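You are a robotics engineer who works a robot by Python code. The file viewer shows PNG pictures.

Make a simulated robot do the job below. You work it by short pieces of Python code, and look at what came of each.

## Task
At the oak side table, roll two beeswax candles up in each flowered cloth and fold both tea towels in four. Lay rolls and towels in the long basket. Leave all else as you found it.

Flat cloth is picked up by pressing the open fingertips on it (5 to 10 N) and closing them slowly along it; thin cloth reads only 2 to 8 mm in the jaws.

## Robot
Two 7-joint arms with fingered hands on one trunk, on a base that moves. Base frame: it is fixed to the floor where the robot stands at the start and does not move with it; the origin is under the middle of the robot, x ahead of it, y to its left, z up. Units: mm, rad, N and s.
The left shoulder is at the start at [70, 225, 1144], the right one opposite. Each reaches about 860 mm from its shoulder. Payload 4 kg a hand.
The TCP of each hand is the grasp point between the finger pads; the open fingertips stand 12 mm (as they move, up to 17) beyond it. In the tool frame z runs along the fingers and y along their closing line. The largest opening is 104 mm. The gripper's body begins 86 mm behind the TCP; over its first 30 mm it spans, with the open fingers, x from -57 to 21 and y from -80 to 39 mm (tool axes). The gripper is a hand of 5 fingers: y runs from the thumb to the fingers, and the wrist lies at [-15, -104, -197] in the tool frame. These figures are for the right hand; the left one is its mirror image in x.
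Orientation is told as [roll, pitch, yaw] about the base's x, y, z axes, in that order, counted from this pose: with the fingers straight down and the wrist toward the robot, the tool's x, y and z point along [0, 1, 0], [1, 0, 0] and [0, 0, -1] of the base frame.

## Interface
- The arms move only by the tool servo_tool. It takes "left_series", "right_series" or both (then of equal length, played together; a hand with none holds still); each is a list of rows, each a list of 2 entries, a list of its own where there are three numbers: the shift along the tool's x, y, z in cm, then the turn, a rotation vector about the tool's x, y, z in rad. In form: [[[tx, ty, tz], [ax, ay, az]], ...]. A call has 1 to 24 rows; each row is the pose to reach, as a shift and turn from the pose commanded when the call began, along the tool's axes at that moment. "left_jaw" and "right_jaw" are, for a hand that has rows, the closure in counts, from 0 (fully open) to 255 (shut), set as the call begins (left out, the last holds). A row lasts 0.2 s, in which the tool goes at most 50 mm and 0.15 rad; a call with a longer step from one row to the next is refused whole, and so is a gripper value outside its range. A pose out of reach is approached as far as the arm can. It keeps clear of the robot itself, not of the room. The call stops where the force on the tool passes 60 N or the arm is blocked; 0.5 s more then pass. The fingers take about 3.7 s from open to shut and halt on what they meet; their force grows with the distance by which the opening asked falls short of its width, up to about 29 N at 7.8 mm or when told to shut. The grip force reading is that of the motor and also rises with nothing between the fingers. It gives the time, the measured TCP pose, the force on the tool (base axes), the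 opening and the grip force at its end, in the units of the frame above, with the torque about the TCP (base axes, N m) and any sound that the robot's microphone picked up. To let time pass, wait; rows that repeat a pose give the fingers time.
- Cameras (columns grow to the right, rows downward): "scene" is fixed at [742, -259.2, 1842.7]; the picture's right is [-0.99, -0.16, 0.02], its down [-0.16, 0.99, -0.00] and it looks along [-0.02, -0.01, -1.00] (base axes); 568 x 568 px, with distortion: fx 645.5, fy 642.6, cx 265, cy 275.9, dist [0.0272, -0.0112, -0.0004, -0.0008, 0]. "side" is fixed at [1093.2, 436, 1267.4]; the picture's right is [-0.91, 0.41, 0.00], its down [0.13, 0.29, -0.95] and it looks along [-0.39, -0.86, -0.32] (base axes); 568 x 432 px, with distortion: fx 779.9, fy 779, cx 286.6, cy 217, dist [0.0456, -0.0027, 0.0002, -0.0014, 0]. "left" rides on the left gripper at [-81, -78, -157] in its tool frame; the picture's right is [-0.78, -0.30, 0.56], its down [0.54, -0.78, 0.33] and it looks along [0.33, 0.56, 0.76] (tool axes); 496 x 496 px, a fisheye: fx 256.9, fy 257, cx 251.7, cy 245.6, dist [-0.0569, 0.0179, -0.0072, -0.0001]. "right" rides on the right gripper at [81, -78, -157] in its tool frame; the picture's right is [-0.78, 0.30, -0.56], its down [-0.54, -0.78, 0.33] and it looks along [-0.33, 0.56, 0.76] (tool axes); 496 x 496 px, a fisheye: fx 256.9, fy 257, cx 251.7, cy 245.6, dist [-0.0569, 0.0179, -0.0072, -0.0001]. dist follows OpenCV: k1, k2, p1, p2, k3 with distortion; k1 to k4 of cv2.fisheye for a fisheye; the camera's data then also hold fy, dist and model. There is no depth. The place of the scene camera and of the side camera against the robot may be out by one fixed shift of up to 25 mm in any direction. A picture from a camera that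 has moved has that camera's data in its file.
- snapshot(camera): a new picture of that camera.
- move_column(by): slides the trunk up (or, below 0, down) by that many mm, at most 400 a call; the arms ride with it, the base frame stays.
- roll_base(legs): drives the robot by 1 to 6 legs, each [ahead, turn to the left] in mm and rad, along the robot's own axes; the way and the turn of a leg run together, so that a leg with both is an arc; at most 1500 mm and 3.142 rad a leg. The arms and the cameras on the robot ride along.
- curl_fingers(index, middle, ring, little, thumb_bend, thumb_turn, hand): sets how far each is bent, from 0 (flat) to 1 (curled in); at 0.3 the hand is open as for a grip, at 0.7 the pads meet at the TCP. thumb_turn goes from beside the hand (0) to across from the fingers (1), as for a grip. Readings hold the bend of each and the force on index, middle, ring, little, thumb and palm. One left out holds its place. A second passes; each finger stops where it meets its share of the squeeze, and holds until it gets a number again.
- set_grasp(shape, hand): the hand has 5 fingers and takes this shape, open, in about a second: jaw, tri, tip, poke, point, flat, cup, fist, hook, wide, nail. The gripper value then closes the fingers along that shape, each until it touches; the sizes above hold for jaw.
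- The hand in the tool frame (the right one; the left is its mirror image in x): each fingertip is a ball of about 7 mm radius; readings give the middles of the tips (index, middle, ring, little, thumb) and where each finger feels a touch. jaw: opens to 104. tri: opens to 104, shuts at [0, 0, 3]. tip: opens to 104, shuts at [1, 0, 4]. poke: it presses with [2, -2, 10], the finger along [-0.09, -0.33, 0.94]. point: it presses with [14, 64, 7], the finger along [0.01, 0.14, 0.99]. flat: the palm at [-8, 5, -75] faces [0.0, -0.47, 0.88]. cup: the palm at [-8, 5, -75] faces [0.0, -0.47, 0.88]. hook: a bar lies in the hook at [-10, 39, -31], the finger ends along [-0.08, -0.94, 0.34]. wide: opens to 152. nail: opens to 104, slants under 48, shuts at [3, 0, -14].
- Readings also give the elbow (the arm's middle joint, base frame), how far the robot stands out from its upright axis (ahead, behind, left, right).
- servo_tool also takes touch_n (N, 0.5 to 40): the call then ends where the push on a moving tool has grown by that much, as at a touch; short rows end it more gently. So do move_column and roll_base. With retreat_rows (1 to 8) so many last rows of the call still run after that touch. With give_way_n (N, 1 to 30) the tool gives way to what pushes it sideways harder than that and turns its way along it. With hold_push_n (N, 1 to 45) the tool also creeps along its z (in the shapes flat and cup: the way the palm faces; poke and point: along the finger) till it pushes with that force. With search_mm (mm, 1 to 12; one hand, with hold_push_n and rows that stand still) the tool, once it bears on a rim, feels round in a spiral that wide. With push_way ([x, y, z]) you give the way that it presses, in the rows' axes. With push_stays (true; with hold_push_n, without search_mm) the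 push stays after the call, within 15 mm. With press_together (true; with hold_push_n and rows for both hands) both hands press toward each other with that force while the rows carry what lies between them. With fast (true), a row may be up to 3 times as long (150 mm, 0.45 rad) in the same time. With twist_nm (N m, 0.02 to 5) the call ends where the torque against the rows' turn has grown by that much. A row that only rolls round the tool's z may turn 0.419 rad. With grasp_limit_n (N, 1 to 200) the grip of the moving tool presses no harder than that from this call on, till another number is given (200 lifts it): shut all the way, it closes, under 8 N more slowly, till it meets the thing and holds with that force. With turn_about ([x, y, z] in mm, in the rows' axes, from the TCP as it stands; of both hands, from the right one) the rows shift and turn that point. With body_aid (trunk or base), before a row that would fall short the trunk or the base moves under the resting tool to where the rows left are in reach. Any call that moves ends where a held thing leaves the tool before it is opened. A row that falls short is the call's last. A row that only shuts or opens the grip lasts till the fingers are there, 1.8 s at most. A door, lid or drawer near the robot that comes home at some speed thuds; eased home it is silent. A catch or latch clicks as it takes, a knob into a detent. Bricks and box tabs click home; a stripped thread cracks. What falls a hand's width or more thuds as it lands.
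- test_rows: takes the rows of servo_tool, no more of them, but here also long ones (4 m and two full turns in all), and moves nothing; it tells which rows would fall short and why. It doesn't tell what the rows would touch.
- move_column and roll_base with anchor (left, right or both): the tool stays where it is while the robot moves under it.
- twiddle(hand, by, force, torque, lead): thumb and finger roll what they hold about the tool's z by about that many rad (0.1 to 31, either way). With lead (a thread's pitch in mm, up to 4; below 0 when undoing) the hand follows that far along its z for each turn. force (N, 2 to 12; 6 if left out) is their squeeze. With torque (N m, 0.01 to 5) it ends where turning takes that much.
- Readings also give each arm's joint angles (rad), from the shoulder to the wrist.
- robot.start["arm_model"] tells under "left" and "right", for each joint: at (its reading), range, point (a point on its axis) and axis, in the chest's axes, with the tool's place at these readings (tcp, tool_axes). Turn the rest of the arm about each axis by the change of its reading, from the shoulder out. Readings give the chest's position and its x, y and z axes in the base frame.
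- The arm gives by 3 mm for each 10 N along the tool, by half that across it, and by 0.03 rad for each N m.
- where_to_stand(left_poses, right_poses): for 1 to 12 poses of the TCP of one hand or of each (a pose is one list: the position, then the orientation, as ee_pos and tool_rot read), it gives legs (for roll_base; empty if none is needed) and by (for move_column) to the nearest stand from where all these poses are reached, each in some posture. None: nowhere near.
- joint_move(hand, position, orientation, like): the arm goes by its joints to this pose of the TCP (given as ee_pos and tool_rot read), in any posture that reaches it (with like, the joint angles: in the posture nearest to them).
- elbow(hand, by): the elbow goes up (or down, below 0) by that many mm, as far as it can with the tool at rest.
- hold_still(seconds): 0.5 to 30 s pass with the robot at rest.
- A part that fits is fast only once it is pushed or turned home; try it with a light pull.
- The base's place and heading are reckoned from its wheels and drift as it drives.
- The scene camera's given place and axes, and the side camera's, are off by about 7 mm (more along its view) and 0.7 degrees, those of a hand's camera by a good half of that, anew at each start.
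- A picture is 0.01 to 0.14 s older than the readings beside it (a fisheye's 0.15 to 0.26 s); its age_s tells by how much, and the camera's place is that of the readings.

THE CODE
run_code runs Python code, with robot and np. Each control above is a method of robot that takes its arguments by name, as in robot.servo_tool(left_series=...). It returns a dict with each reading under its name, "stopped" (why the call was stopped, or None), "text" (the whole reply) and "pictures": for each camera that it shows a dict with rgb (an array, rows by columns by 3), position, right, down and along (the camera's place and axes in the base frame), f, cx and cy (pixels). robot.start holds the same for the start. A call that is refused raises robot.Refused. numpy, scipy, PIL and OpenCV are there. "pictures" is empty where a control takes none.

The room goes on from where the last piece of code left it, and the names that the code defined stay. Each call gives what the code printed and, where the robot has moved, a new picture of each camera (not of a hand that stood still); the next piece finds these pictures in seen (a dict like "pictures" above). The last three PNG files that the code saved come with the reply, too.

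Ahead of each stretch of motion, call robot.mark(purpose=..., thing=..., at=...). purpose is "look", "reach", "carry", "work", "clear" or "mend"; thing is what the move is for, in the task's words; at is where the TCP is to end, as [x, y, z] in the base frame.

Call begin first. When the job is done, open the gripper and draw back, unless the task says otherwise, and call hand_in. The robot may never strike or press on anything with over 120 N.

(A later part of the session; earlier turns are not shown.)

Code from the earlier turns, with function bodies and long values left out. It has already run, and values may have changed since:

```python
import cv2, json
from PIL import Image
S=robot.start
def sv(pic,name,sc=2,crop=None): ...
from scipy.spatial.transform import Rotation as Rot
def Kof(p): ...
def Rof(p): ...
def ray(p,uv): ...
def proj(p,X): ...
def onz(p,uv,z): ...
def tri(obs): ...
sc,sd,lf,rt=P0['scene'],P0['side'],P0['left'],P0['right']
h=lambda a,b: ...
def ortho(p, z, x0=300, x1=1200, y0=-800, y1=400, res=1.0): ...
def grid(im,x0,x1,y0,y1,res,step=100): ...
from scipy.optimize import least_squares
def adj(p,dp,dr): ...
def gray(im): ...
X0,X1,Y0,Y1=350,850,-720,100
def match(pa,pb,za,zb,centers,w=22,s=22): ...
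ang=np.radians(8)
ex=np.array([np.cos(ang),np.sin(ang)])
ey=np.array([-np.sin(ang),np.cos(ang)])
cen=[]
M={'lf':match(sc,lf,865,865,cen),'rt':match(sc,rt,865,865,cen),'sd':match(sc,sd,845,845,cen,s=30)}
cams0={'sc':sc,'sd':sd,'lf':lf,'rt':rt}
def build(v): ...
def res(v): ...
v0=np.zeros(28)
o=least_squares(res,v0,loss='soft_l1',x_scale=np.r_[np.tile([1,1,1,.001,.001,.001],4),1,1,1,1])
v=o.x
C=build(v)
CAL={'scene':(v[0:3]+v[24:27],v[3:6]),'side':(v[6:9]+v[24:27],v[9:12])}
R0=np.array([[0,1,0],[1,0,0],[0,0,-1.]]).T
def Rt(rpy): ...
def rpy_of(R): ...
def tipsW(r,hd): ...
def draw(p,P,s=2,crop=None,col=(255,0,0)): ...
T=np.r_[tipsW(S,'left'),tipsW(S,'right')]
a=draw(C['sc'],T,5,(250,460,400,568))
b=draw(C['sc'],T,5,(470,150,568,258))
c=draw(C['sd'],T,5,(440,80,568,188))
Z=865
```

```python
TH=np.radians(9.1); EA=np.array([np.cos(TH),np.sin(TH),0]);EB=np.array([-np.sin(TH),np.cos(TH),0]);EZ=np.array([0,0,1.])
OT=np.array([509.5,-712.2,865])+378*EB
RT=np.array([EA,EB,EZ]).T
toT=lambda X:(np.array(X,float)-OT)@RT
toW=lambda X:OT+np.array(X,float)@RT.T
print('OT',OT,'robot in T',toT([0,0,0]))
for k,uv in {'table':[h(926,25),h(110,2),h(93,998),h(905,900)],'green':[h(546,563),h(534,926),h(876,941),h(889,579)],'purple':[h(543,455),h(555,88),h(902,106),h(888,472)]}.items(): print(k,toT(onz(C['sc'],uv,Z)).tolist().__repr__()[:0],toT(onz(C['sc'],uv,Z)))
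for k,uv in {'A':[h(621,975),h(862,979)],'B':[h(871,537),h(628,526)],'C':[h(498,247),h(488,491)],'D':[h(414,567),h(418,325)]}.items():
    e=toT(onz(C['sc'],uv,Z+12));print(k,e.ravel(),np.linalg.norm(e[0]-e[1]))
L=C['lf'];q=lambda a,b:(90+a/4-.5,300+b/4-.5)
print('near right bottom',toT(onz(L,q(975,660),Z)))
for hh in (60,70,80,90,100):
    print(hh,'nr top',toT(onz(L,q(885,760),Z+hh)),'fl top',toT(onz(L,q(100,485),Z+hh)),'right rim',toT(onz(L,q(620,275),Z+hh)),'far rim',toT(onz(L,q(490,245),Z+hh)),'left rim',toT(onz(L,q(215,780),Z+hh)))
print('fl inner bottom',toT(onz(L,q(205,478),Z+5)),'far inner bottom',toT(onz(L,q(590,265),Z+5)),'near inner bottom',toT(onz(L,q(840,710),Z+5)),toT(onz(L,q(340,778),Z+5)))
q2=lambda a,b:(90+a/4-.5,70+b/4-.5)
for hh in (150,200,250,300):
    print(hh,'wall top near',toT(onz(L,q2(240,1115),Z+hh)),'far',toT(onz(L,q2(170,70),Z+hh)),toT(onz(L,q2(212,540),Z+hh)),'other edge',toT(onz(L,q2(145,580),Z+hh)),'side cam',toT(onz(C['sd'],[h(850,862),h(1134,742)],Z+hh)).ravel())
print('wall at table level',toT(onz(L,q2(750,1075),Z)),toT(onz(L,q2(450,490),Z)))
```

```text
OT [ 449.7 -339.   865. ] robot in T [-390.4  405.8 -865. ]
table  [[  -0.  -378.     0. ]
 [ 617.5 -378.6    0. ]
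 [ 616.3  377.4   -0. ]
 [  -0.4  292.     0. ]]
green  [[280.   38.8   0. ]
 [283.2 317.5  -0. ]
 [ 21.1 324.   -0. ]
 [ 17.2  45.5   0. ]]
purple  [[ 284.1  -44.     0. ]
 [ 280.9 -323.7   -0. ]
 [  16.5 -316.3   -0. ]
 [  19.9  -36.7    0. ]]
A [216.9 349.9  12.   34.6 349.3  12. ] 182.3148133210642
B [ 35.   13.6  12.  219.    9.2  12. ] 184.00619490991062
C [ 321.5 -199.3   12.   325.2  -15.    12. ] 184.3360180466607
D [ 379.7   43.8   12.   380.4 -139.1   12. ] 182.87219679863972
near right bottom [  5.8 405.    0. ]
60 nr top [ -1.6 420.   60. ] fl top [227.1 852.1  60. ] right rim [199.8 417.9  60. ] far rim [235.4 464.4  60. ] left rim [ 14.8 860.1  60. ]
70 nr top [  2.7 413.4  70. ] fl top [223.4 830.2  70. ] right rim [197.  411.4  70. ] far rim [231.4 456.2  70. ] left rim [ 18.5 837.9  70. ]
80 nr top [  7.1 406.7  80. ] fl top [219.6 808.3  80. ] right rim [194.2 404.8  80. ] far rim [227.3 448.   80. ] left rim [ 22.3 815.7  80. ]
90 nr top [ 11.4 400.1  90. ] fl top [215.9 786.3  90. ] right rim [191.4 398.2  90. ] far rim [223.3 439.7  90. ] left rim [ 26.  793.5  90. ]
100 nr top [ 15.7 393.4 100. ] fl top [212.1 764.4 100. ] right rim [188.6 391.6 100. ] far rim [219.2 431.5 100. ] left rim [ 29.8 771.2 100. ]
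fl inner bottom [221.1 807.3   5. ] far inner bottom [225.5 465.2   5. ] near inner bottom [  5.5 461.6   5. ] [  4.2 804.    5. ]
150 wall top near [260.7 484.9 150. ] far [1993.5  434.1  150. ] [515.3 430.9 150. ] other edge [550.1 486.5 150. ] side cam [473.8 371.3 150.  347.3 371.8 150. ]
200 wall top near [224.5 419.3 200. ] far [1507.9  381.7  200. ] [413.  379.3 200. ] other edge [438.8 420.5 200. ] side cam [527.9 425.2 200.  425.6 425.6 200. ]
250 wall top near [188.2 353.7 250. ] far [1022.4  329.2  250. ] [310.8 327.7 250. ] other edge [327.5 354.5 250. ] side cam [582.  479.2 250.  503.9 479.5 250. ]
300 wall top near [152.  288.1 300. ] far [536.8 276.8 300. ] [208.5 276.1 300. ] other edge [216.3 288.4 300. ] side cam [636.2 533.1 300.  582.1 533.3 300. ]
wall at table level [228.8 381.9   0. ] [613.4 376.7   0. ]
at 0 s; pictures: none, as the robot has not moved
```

```python
from scipy.spatial.transform import Slerp
from scipy.interpolate import PchipInterpolator
st=dict(S)
rad=np.radians
def Rh(yaw=0,pitch=0,roll=0): return Rot.from_euler('xyz',[rad(roll),rad(pitch),TH+rad(yaw)]).as_matrix()@R0
def PT(a,b,z,yaw=0,pitch=0,roll=0): return (toW([a,b,z]),Rh(yaw,pitch,roll))
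def cur(hd): return (np.array(st[hd+'_ee_pos'],float),Rt(st[hd+'_tool_rot']))
def angT(R):
    e=np.degrees(rpy_of(R)); return np.array([e[2]-np.degrees(TH),e[1],e[0]])
def curve(W,v,w):
    """smooth curve through the poses W; returns f(s in 0..1), length in rows"""
    P=np.array([x[0] for x in W]);Q=[Rot.from_matrix(x[1]).as_quat() for x in W]
    for i in range(1,len(Q)):
        if Q[i]@Q[i-1]<0: Q[i]=-Q[i]
    Q=np.array(Q)
    d=[max(np.linalg.norm(P[i+1]-P[i])/v,(Rot.from_quat(Q[i+1])*Rot.from_quat(Q[i]).inv()).magnitude()/w,1e-3) for i in range(len(W)-1)]
    t=np.r_[0,np.cumsum(d)]
    fp=PchipInterpolator(t,P@RT);fq=PchipInterpolator(t,Q)
    tt=np.linspace(0,t[-1],400);pp=fp(tt);rr=Rot.from_quat(fq(tt))
    ds=np.maximum(np.linalg.norm(np.diff(pp,axis=0),axis=1)/v,(rr[1:]*rr[:-1].inv()).magnitude()/w)+1e-9
    cs=np.r_[0,np.cumsum(ds)]
    def f(s):
        u=np.interp(s*cs[-1],cs,tt);return fp(u)@RT.T,Rot.from_quat(fq(u)).as_matrix()
    return f,cs[-1]
def prof(n,ease=True):
    wv=np.ones(n)
    if ease and n>=4: wv[0]=.5;wv[-1]=.4;wv[-2]=.8
    return np.cumsum(wv)/wv.sum(),wv.sum()
def plan(left=None,right=None,v=42,w=0.14,n=None,ease=True,start=None):
    F={};L=0
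    for hd,W in (('left',left),('right',right)):
        if W is None: continue
        if isinstance(W,tuple): W=[W]
        F[hd],l=curve([(start or {}).get(hd) or cur(hd)]+list(W),v,w);L=max(L,l)
    k=max(1,n or 1)
    while prof(k,ease)[1]<L: k+=1
    return {hd:[f(s) for s in prof(k,ease)[0]] for hd,f in F.items()}
def rows_of(hd,poses):
    p0,Rr=cur(hd)
    return [[(Rr.T@(p-p0)/10).tolist(),Rot.from_matrix(Rr.T@R).as_rotvec().tolist()] for p,R in poses]
def upd(r):
    for k,x in r.items():
        if k!='pictures': st[k]=x
    return r
def rep(hds=('left','right')):
    print('t',st['time'],'stopped:',st['stopped'])
    for hd in hds:
        p,R=cur(hd)
        print(' ',hd,'T',toT(p),'ypr',angT(R),'F',np.array(st[hd+'_contact_force'])@RT,'w',st[hd+'_gripper_width'],'g',st[hd+'_gripper_force'],'ff',st[hd+'_finger forces'],'elbow',toT(st[hd+'_elbow']))
    for l in st['text'].split('\n'):
        if any(k in l.lower() for k in ('sound','heard','short','thud','click','touch')): print('  !',l[:200])
def play(pl,jl=None,jr=None,**kw):
    n=len(next(iter(pl.values())));k=int(np.ceil(n/24));cuts=np.linspace(0,n,k+1).astype(int)
    for i in range(k):
        a={hd+'_series':rows_of(hd,P[cuts[i]:cuts[i+1]]) for hd,P in pl.items()}
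        if i==0:
            if jl is not None: a['left_jaw']=int(jl)
            if jr is not None: a['right_jaw']=int(jr)
        r=upd(robot.servo_tool(**a,**kw))
        if r['stopped']: break
    return r
def go(left=None,right=None,v=42,w=0.14,n=None,ease=True,jl=None,jr=None,**kw):
    return play(plan(left,right,v,w,n,ease),jl,jr,**kw)
def test(left=None,right=None,**kw):
    pl=plan(left,right,**kw);n=len(next(iter(pl.values())));idx=np.unique(np.linspace(0,n-1,min(n,24)).astype(int))
    r=robot.test_rows(**{hd+'_series':rows_of(hd,[P[i] for i in idx]) for hd,P in pl.items()})
    print(n,'rows:',r['text'][:700])
J=lambda wd:int(round(255*(1-wd/104)))
def cal(p,name):
    return adj(p,*CAL[name]) if name in CAL else p
def snap(name):
    r=robot.snapshot(camera=name);return cal(r['pictures'][name],name)
def orthoT(p,z,a0=-50,a1=650,b0=-420,b1=460,res=0.7,g=50):
    As=np.arange(a1,a0,-res);Bs=np.arange(b1,b0,-res);B,A=np.meshgrid(Bs,As)
    P=toW(np.c_[A.ravel(),B.ravel(),np.full(A.size,z)])
    c=(P-np.array(p['position']))@Rof(p).T
    if p['model']=='fisheye': uv=proj(p,P)
    else:
        xn=c[:,0]/c[:,2];yn=c[:,1]/c[:,2];r2=xn*xn+yn*yn;k=p['dist'];f=1+k[0]*r2+k[1]*r2*r2
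        uv=np.c_[p['f']*(xn*f+2*k[2]*xn*yn+k[3]*(r2+2*xn*xn))+p['cx'],p['fy']*(yn*f+k[2]*(r2+2*yn*yn)+2*k[3]*xn*yn)+p['cy']]
        uv[(c[:,2]<1)|(r2>1)]=-10
    uv=uv.reshape(A.shape+(2,)).astype(np.float32)
    im=cv2.remap(np.ascontiguousarray(p['rgb']),uv[...,0],uv[...,1],cv2.INTER_CUBIC)
    return grid(im,a0,a1,b0,b1,res,g) if g else im
def save(im,name): Image.fromarray(im).save(name)
preA=PT(126,349,75,-90,12);preB=PT(127,11.5,75,90,0)
test(left=[PT(160,335,150,-55,8),preA,PT(126,349,18,-90,12)],right=[PT(80,-5,130,50),preB,PT(127,11.5,18,90)])
save(orthoT(C['sc'],0),'a.png')
```

```text
16 rows: every row is in reach
left fingertips at the last pose, as now bent (base frame): [[522.0, -31.0, 868.0], [539.0, -29.0, 867.0], [556.0, -28.0, 871.0], [571.0, -26.0, 890.0], [510.0, 83.0, 893.0]]
right fingertips at the last pose, as now bent (base frame): [[558.0, -251.0, 880.0], [575.0, -247.0, 879.0], [591.0, -245.0, 883.0], [607.0, -244.0, 902.0], [583.0, -366.0, 881.0]]
at 0 s; pictures: scene, side, a.png
```

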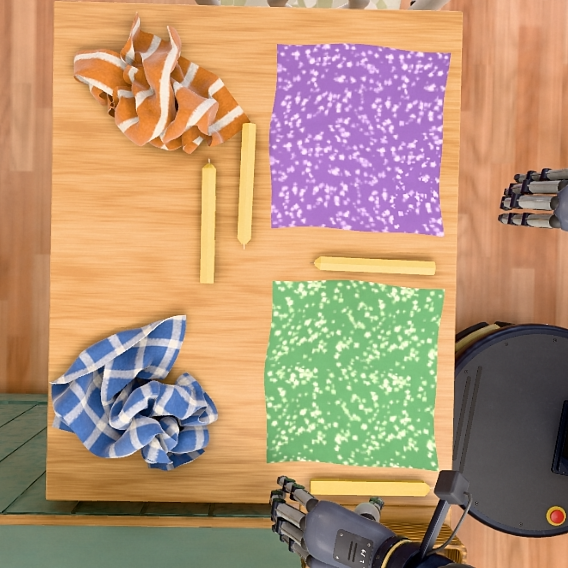

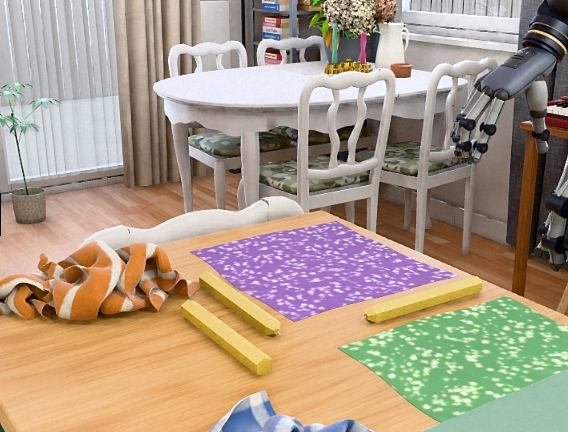

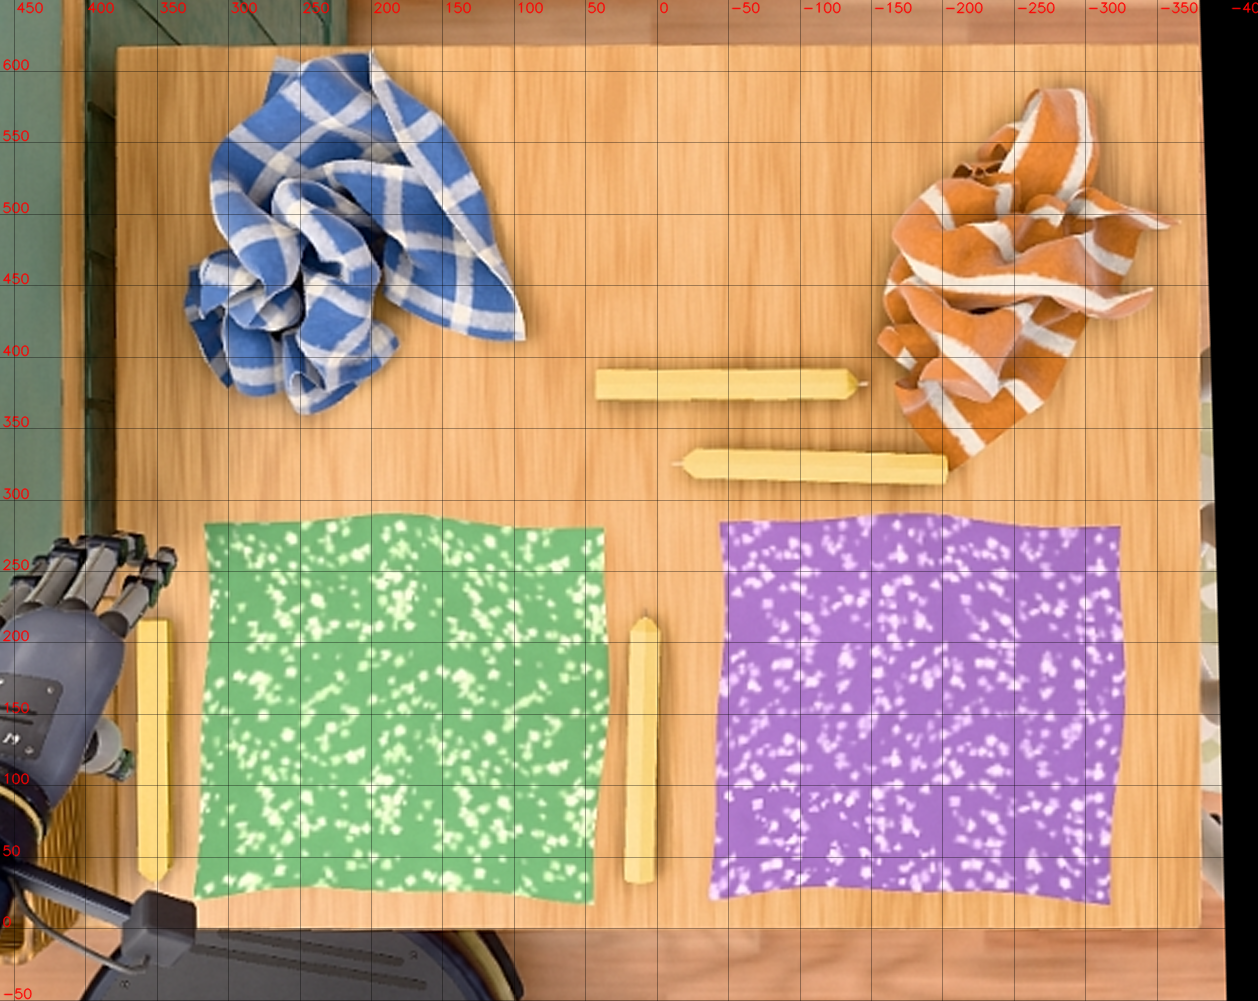

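```python
robot.mark(purpose='reach',thing='beeswax candles beside the green cloth',at=toW([127,11.5,18]).tolist())
preA=PT(126,348,62,-90,12);preB=PT(127,11.5,62,90,0)
r=go(left=[PT(150,335,140,-65,9),preA],right=[PT(95,0,120,62),preB],jl=J(38),jr=J(38))
rep()
for hd in ('left','right'): print(st[hd+'_fingertips'],toT(tipsW(st,hd)))
```

```text
t 3.4 stopped: None
  left T [125.7 348.   62.4] ypr [-90.2  12.1   0. ] F [ 0.5 -0.5 -0.2] w 38.0 g 0.0 ff [0.1, 0.0, 0.1, 0.1, 0.0, 0.1] elbow [ 26.  685.5 193. ]
  right T [127.   11.3  62.5] ypr [90.1  0.2 -0. ] F [ 0.9  0.5 -1.9] w 37.4 g 0.0 ff [0.0, 0.0, 0.0, 0.0, 0.0, 0.0] elbow [-148.4  -68.4  367. ]
[[-5.8, 26.1, 4.0], [11.0, 25.4, 3.6], [26.5, 27.3, -0.5], [41.7, 29.0, -12.6], [-0.1, -27.3, 3.4]] [[119.8 323.3  53. ]
 [136.6 323.8  53.6]
 [152.1 321.1  57.2]
 [167.3 316.8  68.6]
 [125.7 375.4  64.8]]
[[6.9, 26.4, 4.1], [-11.3, 25.9, 4.5], [-27.2, 27.6, -0.1], [-42.3, 28.9, -12.0], [-0.5, -27.5, 3.0]] [[120.   37.7  58.3]
 [138.2  37.2  57.9]
 [154.1  39.   62.5]
 [169.2  40.3  74.4]
 [127.5 -16.2  59.6]]
at 3 s; pictures: scene, right, left, side
```

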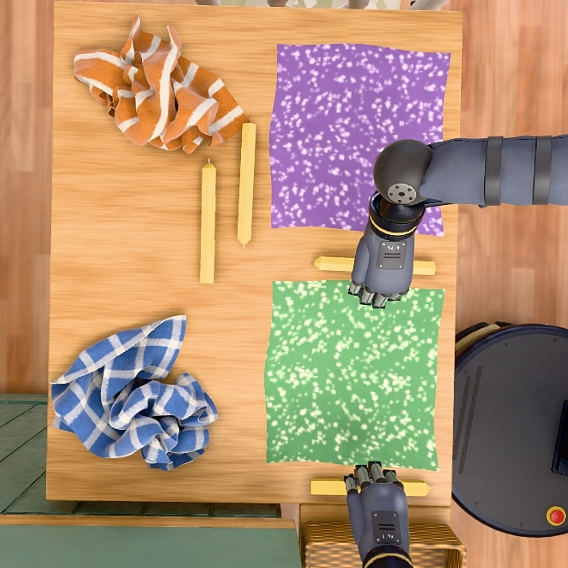

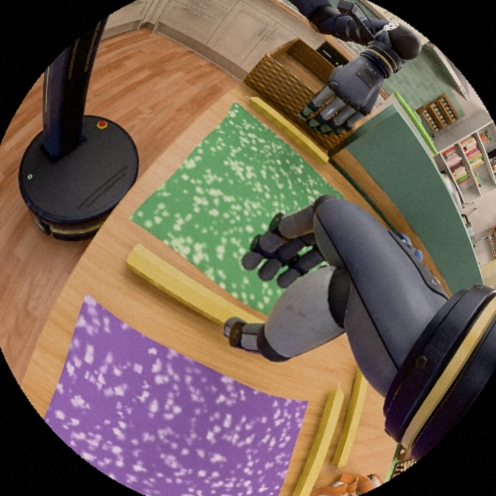

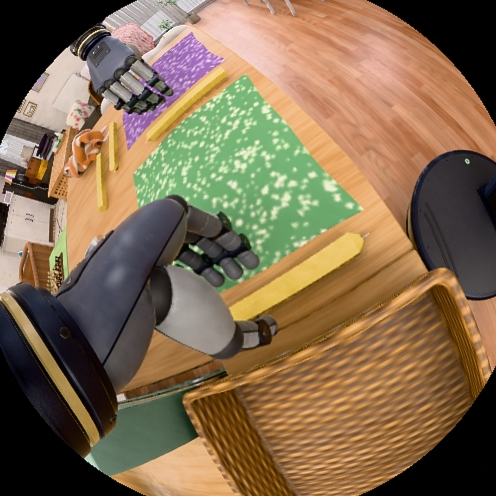

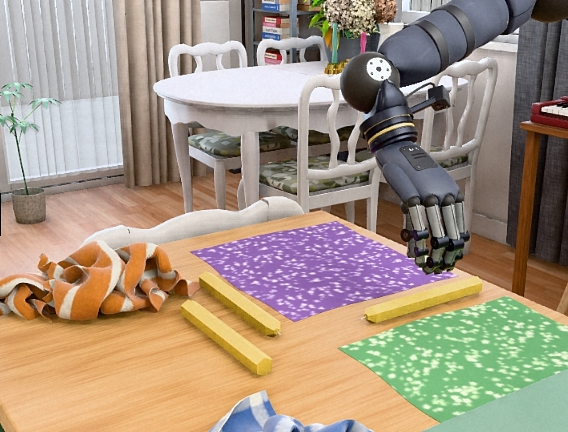

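```python
views=[('left',lf,Rt(S['left_tool_rot'])),('right',rt,Rt(S['right_tool_rot'])),('left',seen['left'],cur('left')[1]),('right',seen['right'],cur('right')[1])]
def hadj(p,R,e): return adj(p,R@e[:3],R@e[3:])
MM=[match(C['sc'],p,865,865,cen,w=18,s=12) for _,p,_ in views]
print([len(m) for m in MM])
def res2(v):
    sh=v[24:27];z=v[27];s_=adj(sc,v[0:3]+sh,v[3:6]);d_=adj(sd,v[6:9]+sh,v[9:12]);r=[]
    for (hd,p,R),m,j in list(zip(views,MM,range(4)))+[(('side',None,None),M['sd'],-1)]:
        if not m: continue
        c=d_ if hd=='side' else adj(hadj(p,R,v[12:18] if hd=='left' else v[18:24]),v[28+6*j:31+6*j],v[31+6*j:34+6*j])
        a=np.array([x[0] for x in m.values()]);b=np.array([x[1] for x in m.values()])
        r+=list(((proj(c,onz(s_,a,z))-b)/0.5).ravel())
    for i in range(4):
        f=1 if i<2 else .55
        r+=list(v[6*i:6*i+3]/(5*f))+list(v[6*i+3:6*i+6]/(0.008*f))
        r+=list(v[28+6*i:31+6*i]/0.7)+list(v[31+6*i:34+6*i]/0.002)
    return np.r_[r,sh/12]
xs=np.r_[np.tile([1,1,1,.001,.001,.001],4),1,1,1,1,np.tile([1,1,1,.001,.001,.001],4)]
o=least_squares(res2,np.r_[v[:12],np.zeros(12),v[24:28],np.zeros(24)],loss='soft_l1',x_scale=xs);v2=o.x
print(np.median(abs(o.fun)),v2[24:28],np.sqrt(np.diag(np.linalg.inv(o.jac.T@o.jac)))[24:28])
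for i in range(4): print(v2[6*i:6*i+3],np.degrees(v2[6*i+3:6*i+6]))
CAL={'scene':(v2[0:3]+v2[24:27],v2[3:6]),'side':(v2[6:9]+v2[24:27],v2[9:12])}
HC={'left':v2[12:18],'right':v2[18:24]}
def cal(p,name):
    return adj(p,*CAL[name]) if name in CAL else hadj(p,cur(name)[1],HC[name])
sc0=cal(sc,'scene');zt=v2[27]
for k,uv in {'A':[h(621,975),h(862,979)],'B':[h(871,537),h(628,526)]}.items(): print(k,toT(onz(sc0,uv,zt+12)).ravel())
Lc=cal(seen['left'],'left')
for hh in (70,80,90): print(hh,toT(onz(Lc,[(184,395),(260,369),(340,334),(440,268)],zt+hh)).ravel())
sv(seen['left'],'a.png',4,(120,170,496,470))
save(np.hstack([orthoT(Lc,zt-865+10,-30,280,250,480,.4,20),orthoT(cal(seen['right'],'right'),zt-865+10,-30,280,-100,130,.4,20)]),'b.png')
```

```text
[24, 38, 29, 25]
0.129297360539681 [  0.5 -11.6   7.5 865.9] [4.6 4.4 4.3 2.4]
[ 2.  -0.4 -0.6] [ 0.9 -0.5  1.2]
[-1.9 -1.   1.9] [-0.2 -0.   0.2]
[1.3 1.  0.6] [ 0. -0. -0.]
[-4.3  3.1 -0.1] [-0.2  0.1 -0. ]
A [217.1 347.3  12.9  35.3 346.1  12.9]
B [ 36.9  11.3  12.9 220.2   7.4  12.9]
70 [230.8 403.   70.9 143.4 402.   70.9  80.8 403.   70.9   5.2 402.   70.9]
80 [219.2 402.2  80.9 137.3 401.3  80.9  78.6 402.3  80.9   7.7 401.3  80.9]
90 [207.6 401.5  90.9 131.2 400.6  90.9  76.4 401.5  90.9  10.2 400.6  90.9]
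at 3 s; pictures: a.png, b.png
```

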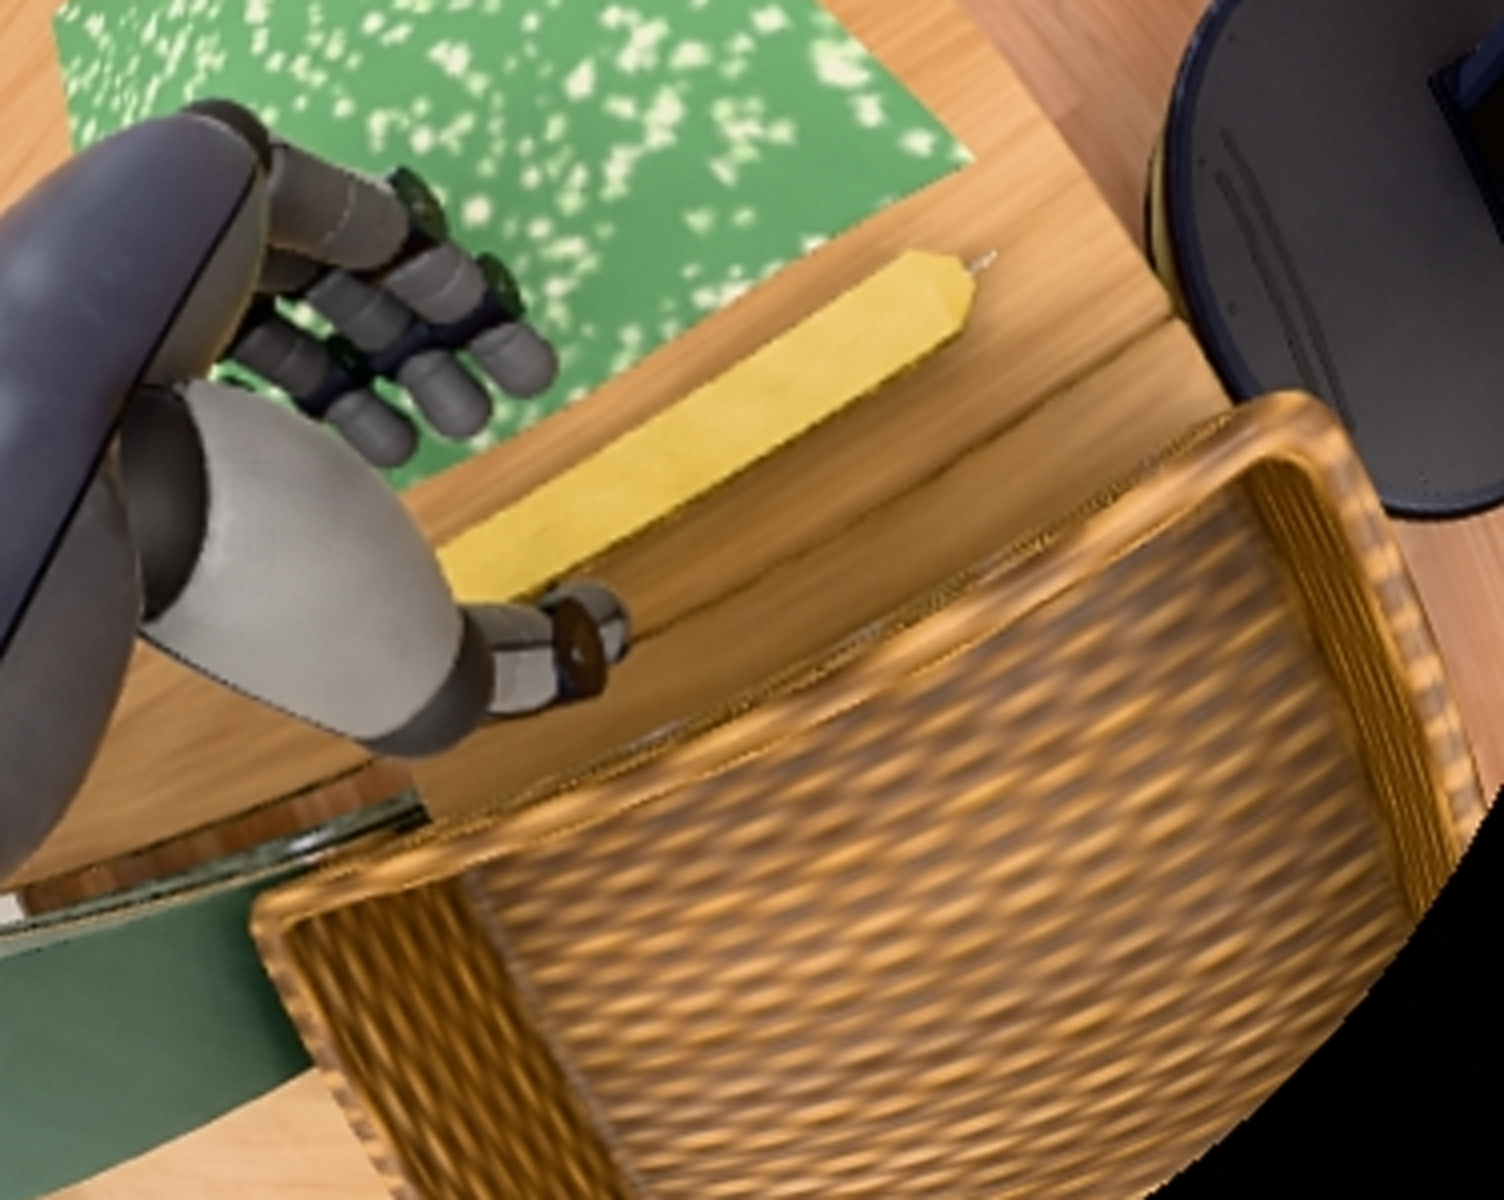

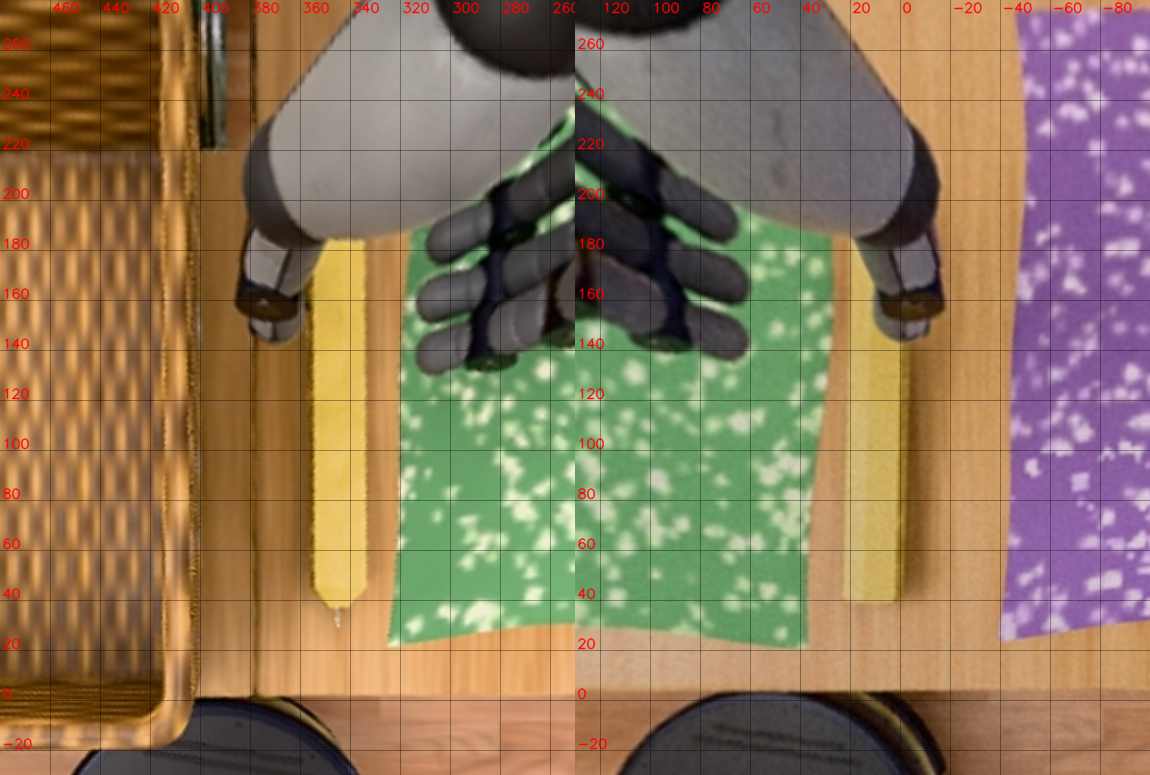

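```python
r=go(left=PT(126,345.5,17.5,-90,9),right=PT(126,9.5,14,89,0),v=14,touch_n=6)
rep()
if not r['stopped']:
    z0=[[[0,0,0],[0,0,0]]]
    r=upd(robot.servo_tool(left_series=z0,right_series=z0,left_jaw=J(10),right_jaw=J(10),grasp_limit_n=8))
    rep()
    for hd in ('left','right'): print(toT(tipsW(st,hd)).ravel())
    print(r['text'])
```

```text
t 4.6 stopped: None
  left T [126.3 347.4  43.5] ypr [-90.1  10.8  -0.1] F [ 1.4 -0.5  0.8] w 38.0 g 0.0 ff [0.1, 0.0, 0.0, 0.0, 0.0, 0.0] elbow [ 21.6 689.2 181. ]
  right T [125.2  11.6  56.4] ypr [90.1  0.3  0. ] F [-0.6  2.4 -0.1] w 37.4 g 0.1 ff [0.0, 0.0, 0.0, 0.1, 0.1, 0.1] elbow [-149.7  -70.2  365. ]
  ! right hand out of reach, approached as far as the arm can: row 2 (row 2: joint 1, 5 at its end (1 is at the shoulder); short by 14.0 mm and 0.0 rad)
t 6.5 stopped: None
  left T [126.3 347.3  43.7] ypr [-90.1  10.9  -0. ] F [ 1.5 -0.6  0.9] w 11.7 g 0.1 ff [0.0, 0.0, 0.0, 0.0, 0.1, 0.0] elbow [ 21.6 689.2 182. ]
  right T [125.2  11.5  56.4] ypr [90.1  0.3  0. ] F [-0.5  2.3 -0.1] w 9.3 g 0.0 ff [0.0, 0.0, 0.1, 0.0, 0.0, 0.0] elbow [-149.7  -70.2  365. ]
[120.2 336.6  38.7 137.2 335.6  38.9 153.7 336.   41.7 169.1 330.2  52.7 125.9 359.2  43.7]
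[119.6  22.7  52.7 136.1  23.7  52.1 152.2  23.5  56.3 168.1  25.4  68.2 125.1  -1.7  53.5]
time: 6.5
left_ee_pos: [519.5, 23.9, 908.7]
left_tool_rot: [0.0, 0.19, -1.414]
left_contact_force: [1.6, -0.4, 0.9]
left_mean force: [1.52, -0.32, 0.81]
left_torque: [0.07, 0.17, 0.15]
left_gripper_width: 11.7
left_gripper_force: 0.1
left_shape: jaw
left_bend: [0.68, 0.67, 0.66, 0.66, 0.66, 1.0]
left_finger forces: [0.0, 0.0, 0.0, 0.0, 0.1, 0.0]
left_fingertips: [[-6.1, 11.4, 2.9], [10.9, 12.3, 2.5], [27.4, 11.4, -0.2], [42.8, 15.0, -12.0], [-0.4, -11.7, 2.3]]
left_joint angles: [1.223, 0.428, -1.152, 1.604, 1.405, -1.407, -0.337]
left_elbow: [362.0, 345.0, 1047.0]
right_ee_pos: [571.5, -307.8, 921.4]
right_tool_rot: [0.0, 0.005, 1.731]
right_contact_force: [-0.9, 2.2, -0.1]
right_mean force: [-0.97, 2.24, -0.13]
right_torque: [-0.28, -0.23, -0.08]
right_gripper_width: 9.3
right_gripper_force: 0.0
right_shape: jaw
right_bend: [0.67, 0.67, 0.66, 0.66, 0.67, 1.0]
right_finger forces: [0.0, 0.0, 0.1, 0.0, 0.0, 0.0]
right_fingertips: [[5.6, 11.2, 3.6], [-10.9, 12.2, 4.2], [-27.0, 12.0, 0.0], [-42.9, 13.8, -11.9], [0.1, -13.2, 3.0]]
right_joint angles: [-1.169, 2.429, 0.654, 1.119, 2.845, -1.265, -1.833]
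right_elbow: [313.0, -432.0, 1230.0]
left joints allow a turn about the tool's z of: [2.443, -3.491]
right joints allow a turn about the tool's z of: [1.222, 0.0]
trunk travel left (down, up): [-639.0, 301.0]
robot x, y, heading: [1.6, 1.2, 0.001]
stands out: [650.0, 270.0, 420.0, 510.0]
chest position: [0.2, -0.1, 1143.7]
chest axes: [[1.0, 0.0, -0.0002], [0.0, 1.0, 0.0001], [0.0002, -0.0001, 1.0]]
at 7 s; pictures: scene, right, left, side
```

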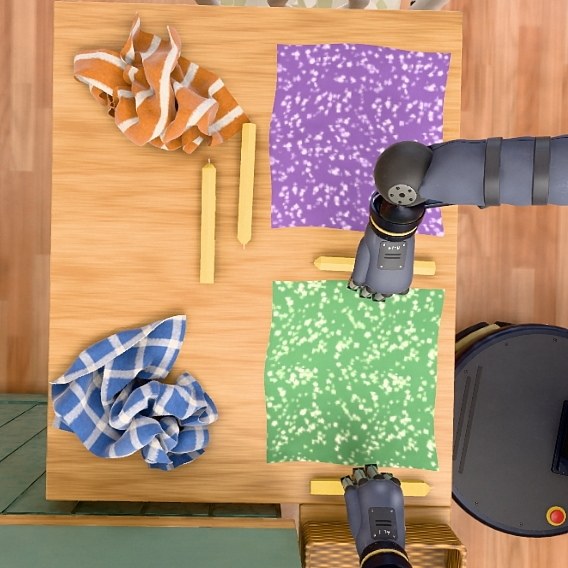

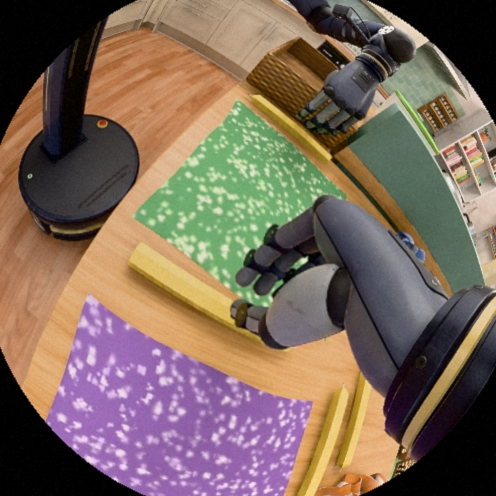

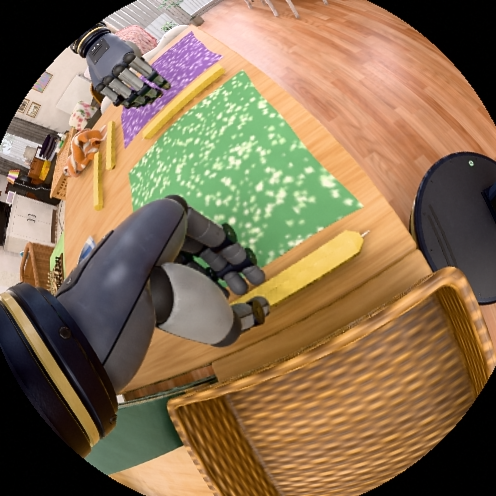

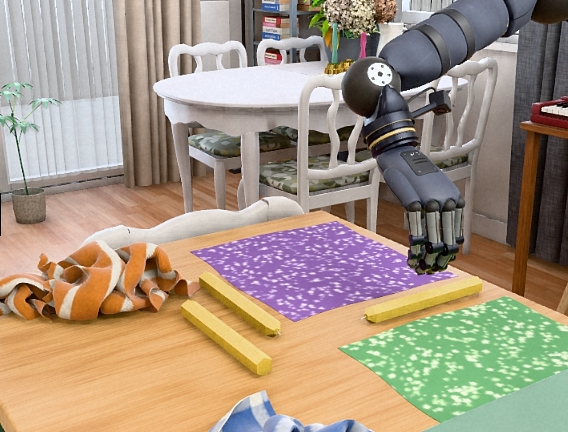

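```python
AM=S['arm_model']
def fk(hd,q,chest=None,full=False):
    m=AM[hd];R=np.eye(3);t=np.zeros(3);pts=[];axs=[]
    for i in range(7):
        ax=np.array(m['axis'][i]);ax=ax/np.linalg.norm(ax);pt=np.array(m['point'][i])
        pts.append(R@pt+t);axs.append(R@ax)
        Ri=Rot.from_rotvec(ax*(q[i]-m['at'][i])).as_matrix()
        t=t+R@(pt-Ri@pt);R=R@Ri
    p=R@np.array(m['tcp'])+t;Rr=R@np.array(m['tool_axes']).T
    cp,cR=chest or (np.array(st['chest position']),np.array(st['chest axes']).T)
    if full: return cp+cR@p,cR@Rr,cp+np.array(pts)@cR.T,np.array(axs)@cR.T
    return cp+cR@p,cR@Rr
def ik(hd,pose,q0,chest=None,it=60,pull=0.0):
    lo,hi=np.array(AM[hd]['range']).T;q=np.array(q0,float)
    for k in range(it):
        p,R,pts,axs=fk(hd,q,chest,True)
        e=np.r_[(pose[0]-p)/300,Rot.from_matrix(pose[1]@R.T).as_rotvec()]
        if np.linalg.norm(e)<1e-3 and not (pull and k<it-15): break
        Jm=np.r_[np.cross(axs,p-pts).T/300,axs.T]
        Ji=Jm.T@np.linalg.inv(Jm@Jm.T+2e-3*np.eye(6));dq=Ji@e
        if pull and k<it-15:
            x=(q-(lo+hi)/2)/((hi-lo)/2);dq+=(np.eye(7)-Ji@Jm)@(-pull*x**3)
        q=np.clip(q+dq*min(1,0.4/(abs(dq).max()+1e-9)),lo+.02,hi-.02)
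    p,R=fk(hd,q,chest)
    return q,np.linalg.norm(p-pose[0]),Rot.from_matrix(pose[1]@R.T).magnitude()
for hd in('left','right'): print(fk(hd,st[hd+'_joint angles'])[0]-cur(hd)[0])
def fmt(q): return np.array2string(np.array(q),precision=2)
qa=st['right_joint angles'];qb=[1.3,.5,-1.4,1.4,1.4,-1.4,-.3]
for nm,ps in (('B hi',PT(126,9.5,90,89)),('B',PT(126,9.5,14,89)),('place',PT(158,181,15)),('pinch',PT(55,99,11,10,0,5)),('fold',PT(160,99,35,10,30,5)),('flat0',PT(60,181,5,0,-28)),('flat1',PT(330,181,5,0,-28))):
    for q0 in (qa,qb):
        q,e1,e2=ik('right',ps,q0,pull=.5);print(nm,fmt(q),round(e1,1),round(e2,3),'elbow',toT(fk('right',q,full=True)[2][3]))
q1=ik('right',PT(126,9.5,70,89),qb,pull=.5)[0]
for s in np.linspace(0,1,9): print(toT(fk('right',np.array(qa)*(1-s)+q1*s)[0]))
```

```text
[ 0.2  0.7 -0.1]
[0.4 0.5 0.8]
B hi [-1.13  2.38  0.79  1.12  2.73 -1.33 -1.73] 14.5 0.027 elbow [-163.8  -79.3  371.3]
B hi [ 1.28  0.82 -1.    1.12  1.88 -1.72 -1.38] 0.1 0.001 elbow [-164.8  -90.4  222.2]
B [-1.13  2.44  0.63  1.11  2.84 -1.2  -1.89] 58.4 0.12 elbow [-151.3  -68.1  373.9]
B [ 1.12  0.79 -0.94  1.09  1.8  -1.64 -1.47] 0.1 0.001 elbow [-170.3  -83.3  184. ]
place [-0.87  2.55  0.12  1.99  2.84  0.42 -0.12] 119.4 0.375 elbow [-166.8  -43.4  441.5]
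place [ 1.14  0.71 -1.22  1.86  0.76 -1.31  0.94] 0.1 0.0 elbow [-151.4  -64.4  174.5]
pinch [-0.74  2.55  0.05  2.13  2.8   0.25 -0.35] 9.2 0.11 elbow [-189.5  -40.9  467.6]
pinch [ 0.82  1.16 -0.95  2.13  1.01 -1.06  0.63] 0.1 0.0 elbow [-289.5 -137.9  187.6]
fold [-1.13  2.55  0.81  1.28  2.14 -1.02  0.22] 50.4 0.108 elbow [-127.1  -39.6  385.7]
fold [ 1.38  0.63 -1.31  1.26  1.41 -1.52  0.32] 0.1 0.0 elbow [-114.6  -47.3  231.6]
flat0 [-1.13  2.55  0.47  2.4   2.84  1.35 -0.78] 62.5 0.225 elbow [-128.8  -43.9  380.7]
flat0 [ 0.2   0.75 -0.66  2.38 -0.09 -1.15  0.9 ] 0.3 0.0 elbow [-327.2  -50.1   36.3]
flat1 [-1.13  2.55  0.7   1.56  2.84  0.75 -1.  ] 211.8 0.537 elbow [-127.4  -40.8  384. ]
flat1 [ 0.87  0.38 -0.87  1.36  0.17 -0.8   0.75] 0.0 0.0 elbow [-129.5   27.2   87.9]
[125.6  11.9  57.2]
[  76.2 -127.5  125. ]
[  -1.8 -220.1  149.9]
[ -68.9 -261.2  125.9]
[ -94.8 -254.8   72.6]
[ -71.4 -210.9   21.6]
[ -12.  -143.1   -1. ]
[ 60.4 -65.4  16. ]
[126.    9.6  69.9]
at 7 s; pictures: none, as the robot has not moved
```

```python
def bad(r): return bool(r['stopped']) or 'out of reach' in r['text']
def play(pl,jl=None,jr=None,**kw):
    n=len(next(iter(pl.values())));k=int(np.ceil(n/24));cuts=np.linspace(0,n,k+1).astype(int)
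    for i in range(k):
        a={hd+'_series':rows_of(hd,P[cuts[i]:cuts[i+1]]) for hd,P in pl.items()}
        if i==0:
            if jl is not None: a['left_jaw']=int(jl)
            if jr is not None: a['right_jaw']=int(jr)
        r=upd(robot.servo_tool(**a,**kw))
        if bad(r): break
    return r
robot.mark(purpose='mend',thing='right arm posture for the beeswax candle',at=toW([126,9.5,95]).tolist())
r=go(left=PT(126,346,42,-90,9),right=PT(122,9.5,100,85),n=4,jl=J(38),jr=J(38));rep()
tp=PT(126,9.5,95,89)
q1=ik('right',tp,qb,pull=.5)[0]
try:
    r=upd(robot.joint_move(hand='right',position=tp[0].tolist(),orientation=rpy_of(tp[1]).tolist(),like=q1.tolist()));rep();print(st['right_joint angles'])
except robot.Refused as e: print('refused',e)
```

```text
t 7.7 stopped: None
  left T [125.9 346.6  42.1] ypr [-90.1   9.1   0. ] F [ 1.1 -0.8  1.6] w 35.3 g 0.1 ff [0.1, 0.0, 0.0, 0.0, 0.0, 0.1] elbow [ 19.2 693.6 177. ]
  right T [121.3  10.1 100.5] ypr [84.6  0.  -0.4] F [ 0.3  0.2 -0.6] w 37.5 g 0.1 ff [0.1, 0.1, 0.0, 0.0, 0.0, 0.0] elbow [-175.6  -86.4  376. ]
t 12.7 stopped: None
  left T [126.2 345.5  42.1] ypr [-90.1   9.1  -0.1] F [ 0.4 -1.4 -0.2] w 35.4 g 0.1 ff [0.1, 0.0, 0.0, 0.1, 0.0, 0.1] elbow [ 19.1 692.7 177. ]
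  right T [126.5   8.9  94.8] ypr [89.1 -0.3  0.1] F [ 1.3  1.9 -0.9] w 37.5 g 0.1 ff [0.0, 0.0, 0.0, 0.1, 0.0, 0.0] elbow [-162.9  -89.4  224. ]
[1.293, 0.813, -0.99, 1.11, 1.885, -1.731, -1.379]
at 13 s; pictures: scene, right, left, side
```

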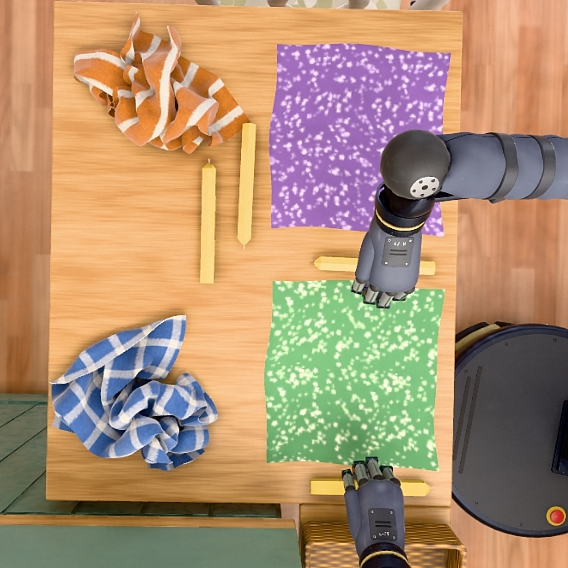

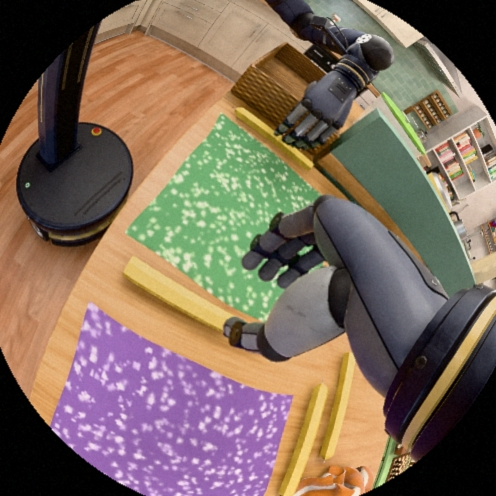

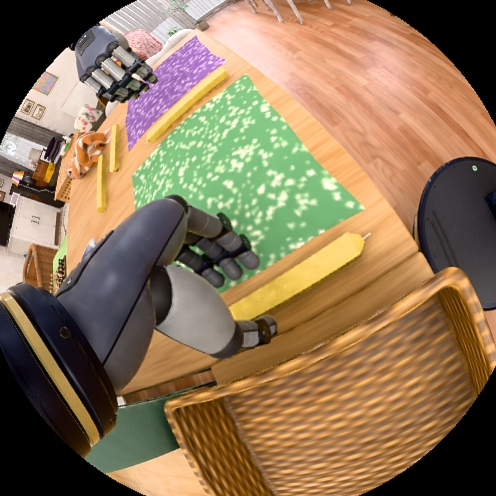

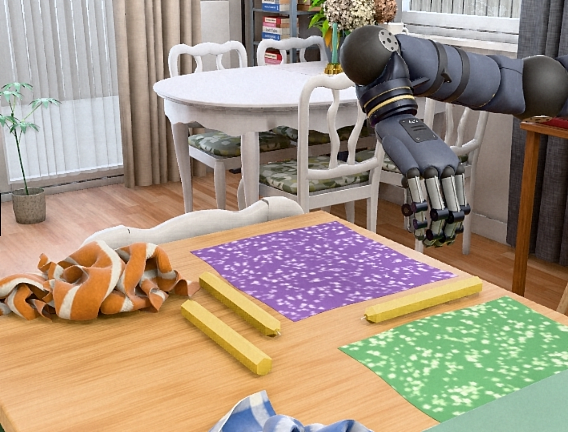

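```python
def grip(jl=None,jr=None,n=1,**kw):
    z0=[[[0,0,0],[0,0,0]]]*n;a={}
    if jl is not None: a.update(left_series=z0,left_jaw=int(jl))
    if jr is not None: a.update(right_series=z0,right_jaw=int(jr))
    return upd(robot.servo_tool(**a,**kw))
robot.mark(purpose='reach',thing='beeswax candles beside the green cloth',at=toW([126,9.5,14]).tolist())
r=go(left=PT(126,345.5,17.5,-90,9),right=PT(126,9.5,14,89,0),v=18)
rep()
if not bad(r):
    r=grip(J(10),J(10),grasp_limit_n=8)
    rep()
    for hd in ('left','right'): print(toT(tipsW(st,hd)).ravel())
```

```text
t 14.3 stopped: None
  left T [125.  345.4  17.4] ypr [-89.6   8.6  -0.1] F [ 2.  -0.5 -0.2] w 35.4 g 0.0 ff [0.0, 0.1, 0.0, 0.0, 0.1, 0.0] elbow [ 13.6 696.6 164. ]
  right T [126.3   9.5  13.6] ypr [89.1  0.2  0.1] F [-1.2  0.6  1.3] w 37.5 g 0.1 ff [0.0, 0.0, 0.0, 0.0, 0.1, 0.1] elbow [-170.6  -87.2  194. ]
t 15.4 stopped: None
  left T [125.2 345.6  17.9] ypr [-89.6   8.6  -0.1] F [ 1.8 -0.5  1. ] w 14.2 g 5.1 ff [1.8, 0.4, 1.8, 0.0, 3.8, 0.0] elbow [ 13.6 696.6 164. ]
  right T [126.1   9.5  14.3] ypr [89.1  0.2  0.1] F [-1.2  0.6  2.3] w 18.5 g 5.2 ff [1.5, 0.7, 0.5, 0.0, 2.8, 0.1] elbow [-170.6  -87.2  194. ]
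  ! left_touch: [[-5.7, 10.5, 7.2], [11.6, 10.2, 7.7], [29.0, 9.5, 6.6], -, [-0.2, -8.5, 4.4]]
  ! right_touch: [[6.1, 10.9, 6.6], [-10.3, 10.5, 7.2], [-27.1, 7.8, 2.8], -, [-0.1, -9.6, 6.0]]
[119.3 331.7  11.  136.  331.4  12.3 153.1 333.9  14.7 167.3 332.   27.3 125.2 359.1  16.6]
[120.3  25.4  11.6 137.5  24.6  10.1 154.9  21.4  14.8 170.   23.   25.6 125.7  -4.5  12.8]
at 15 s; pictures: scene, right, left, side
```

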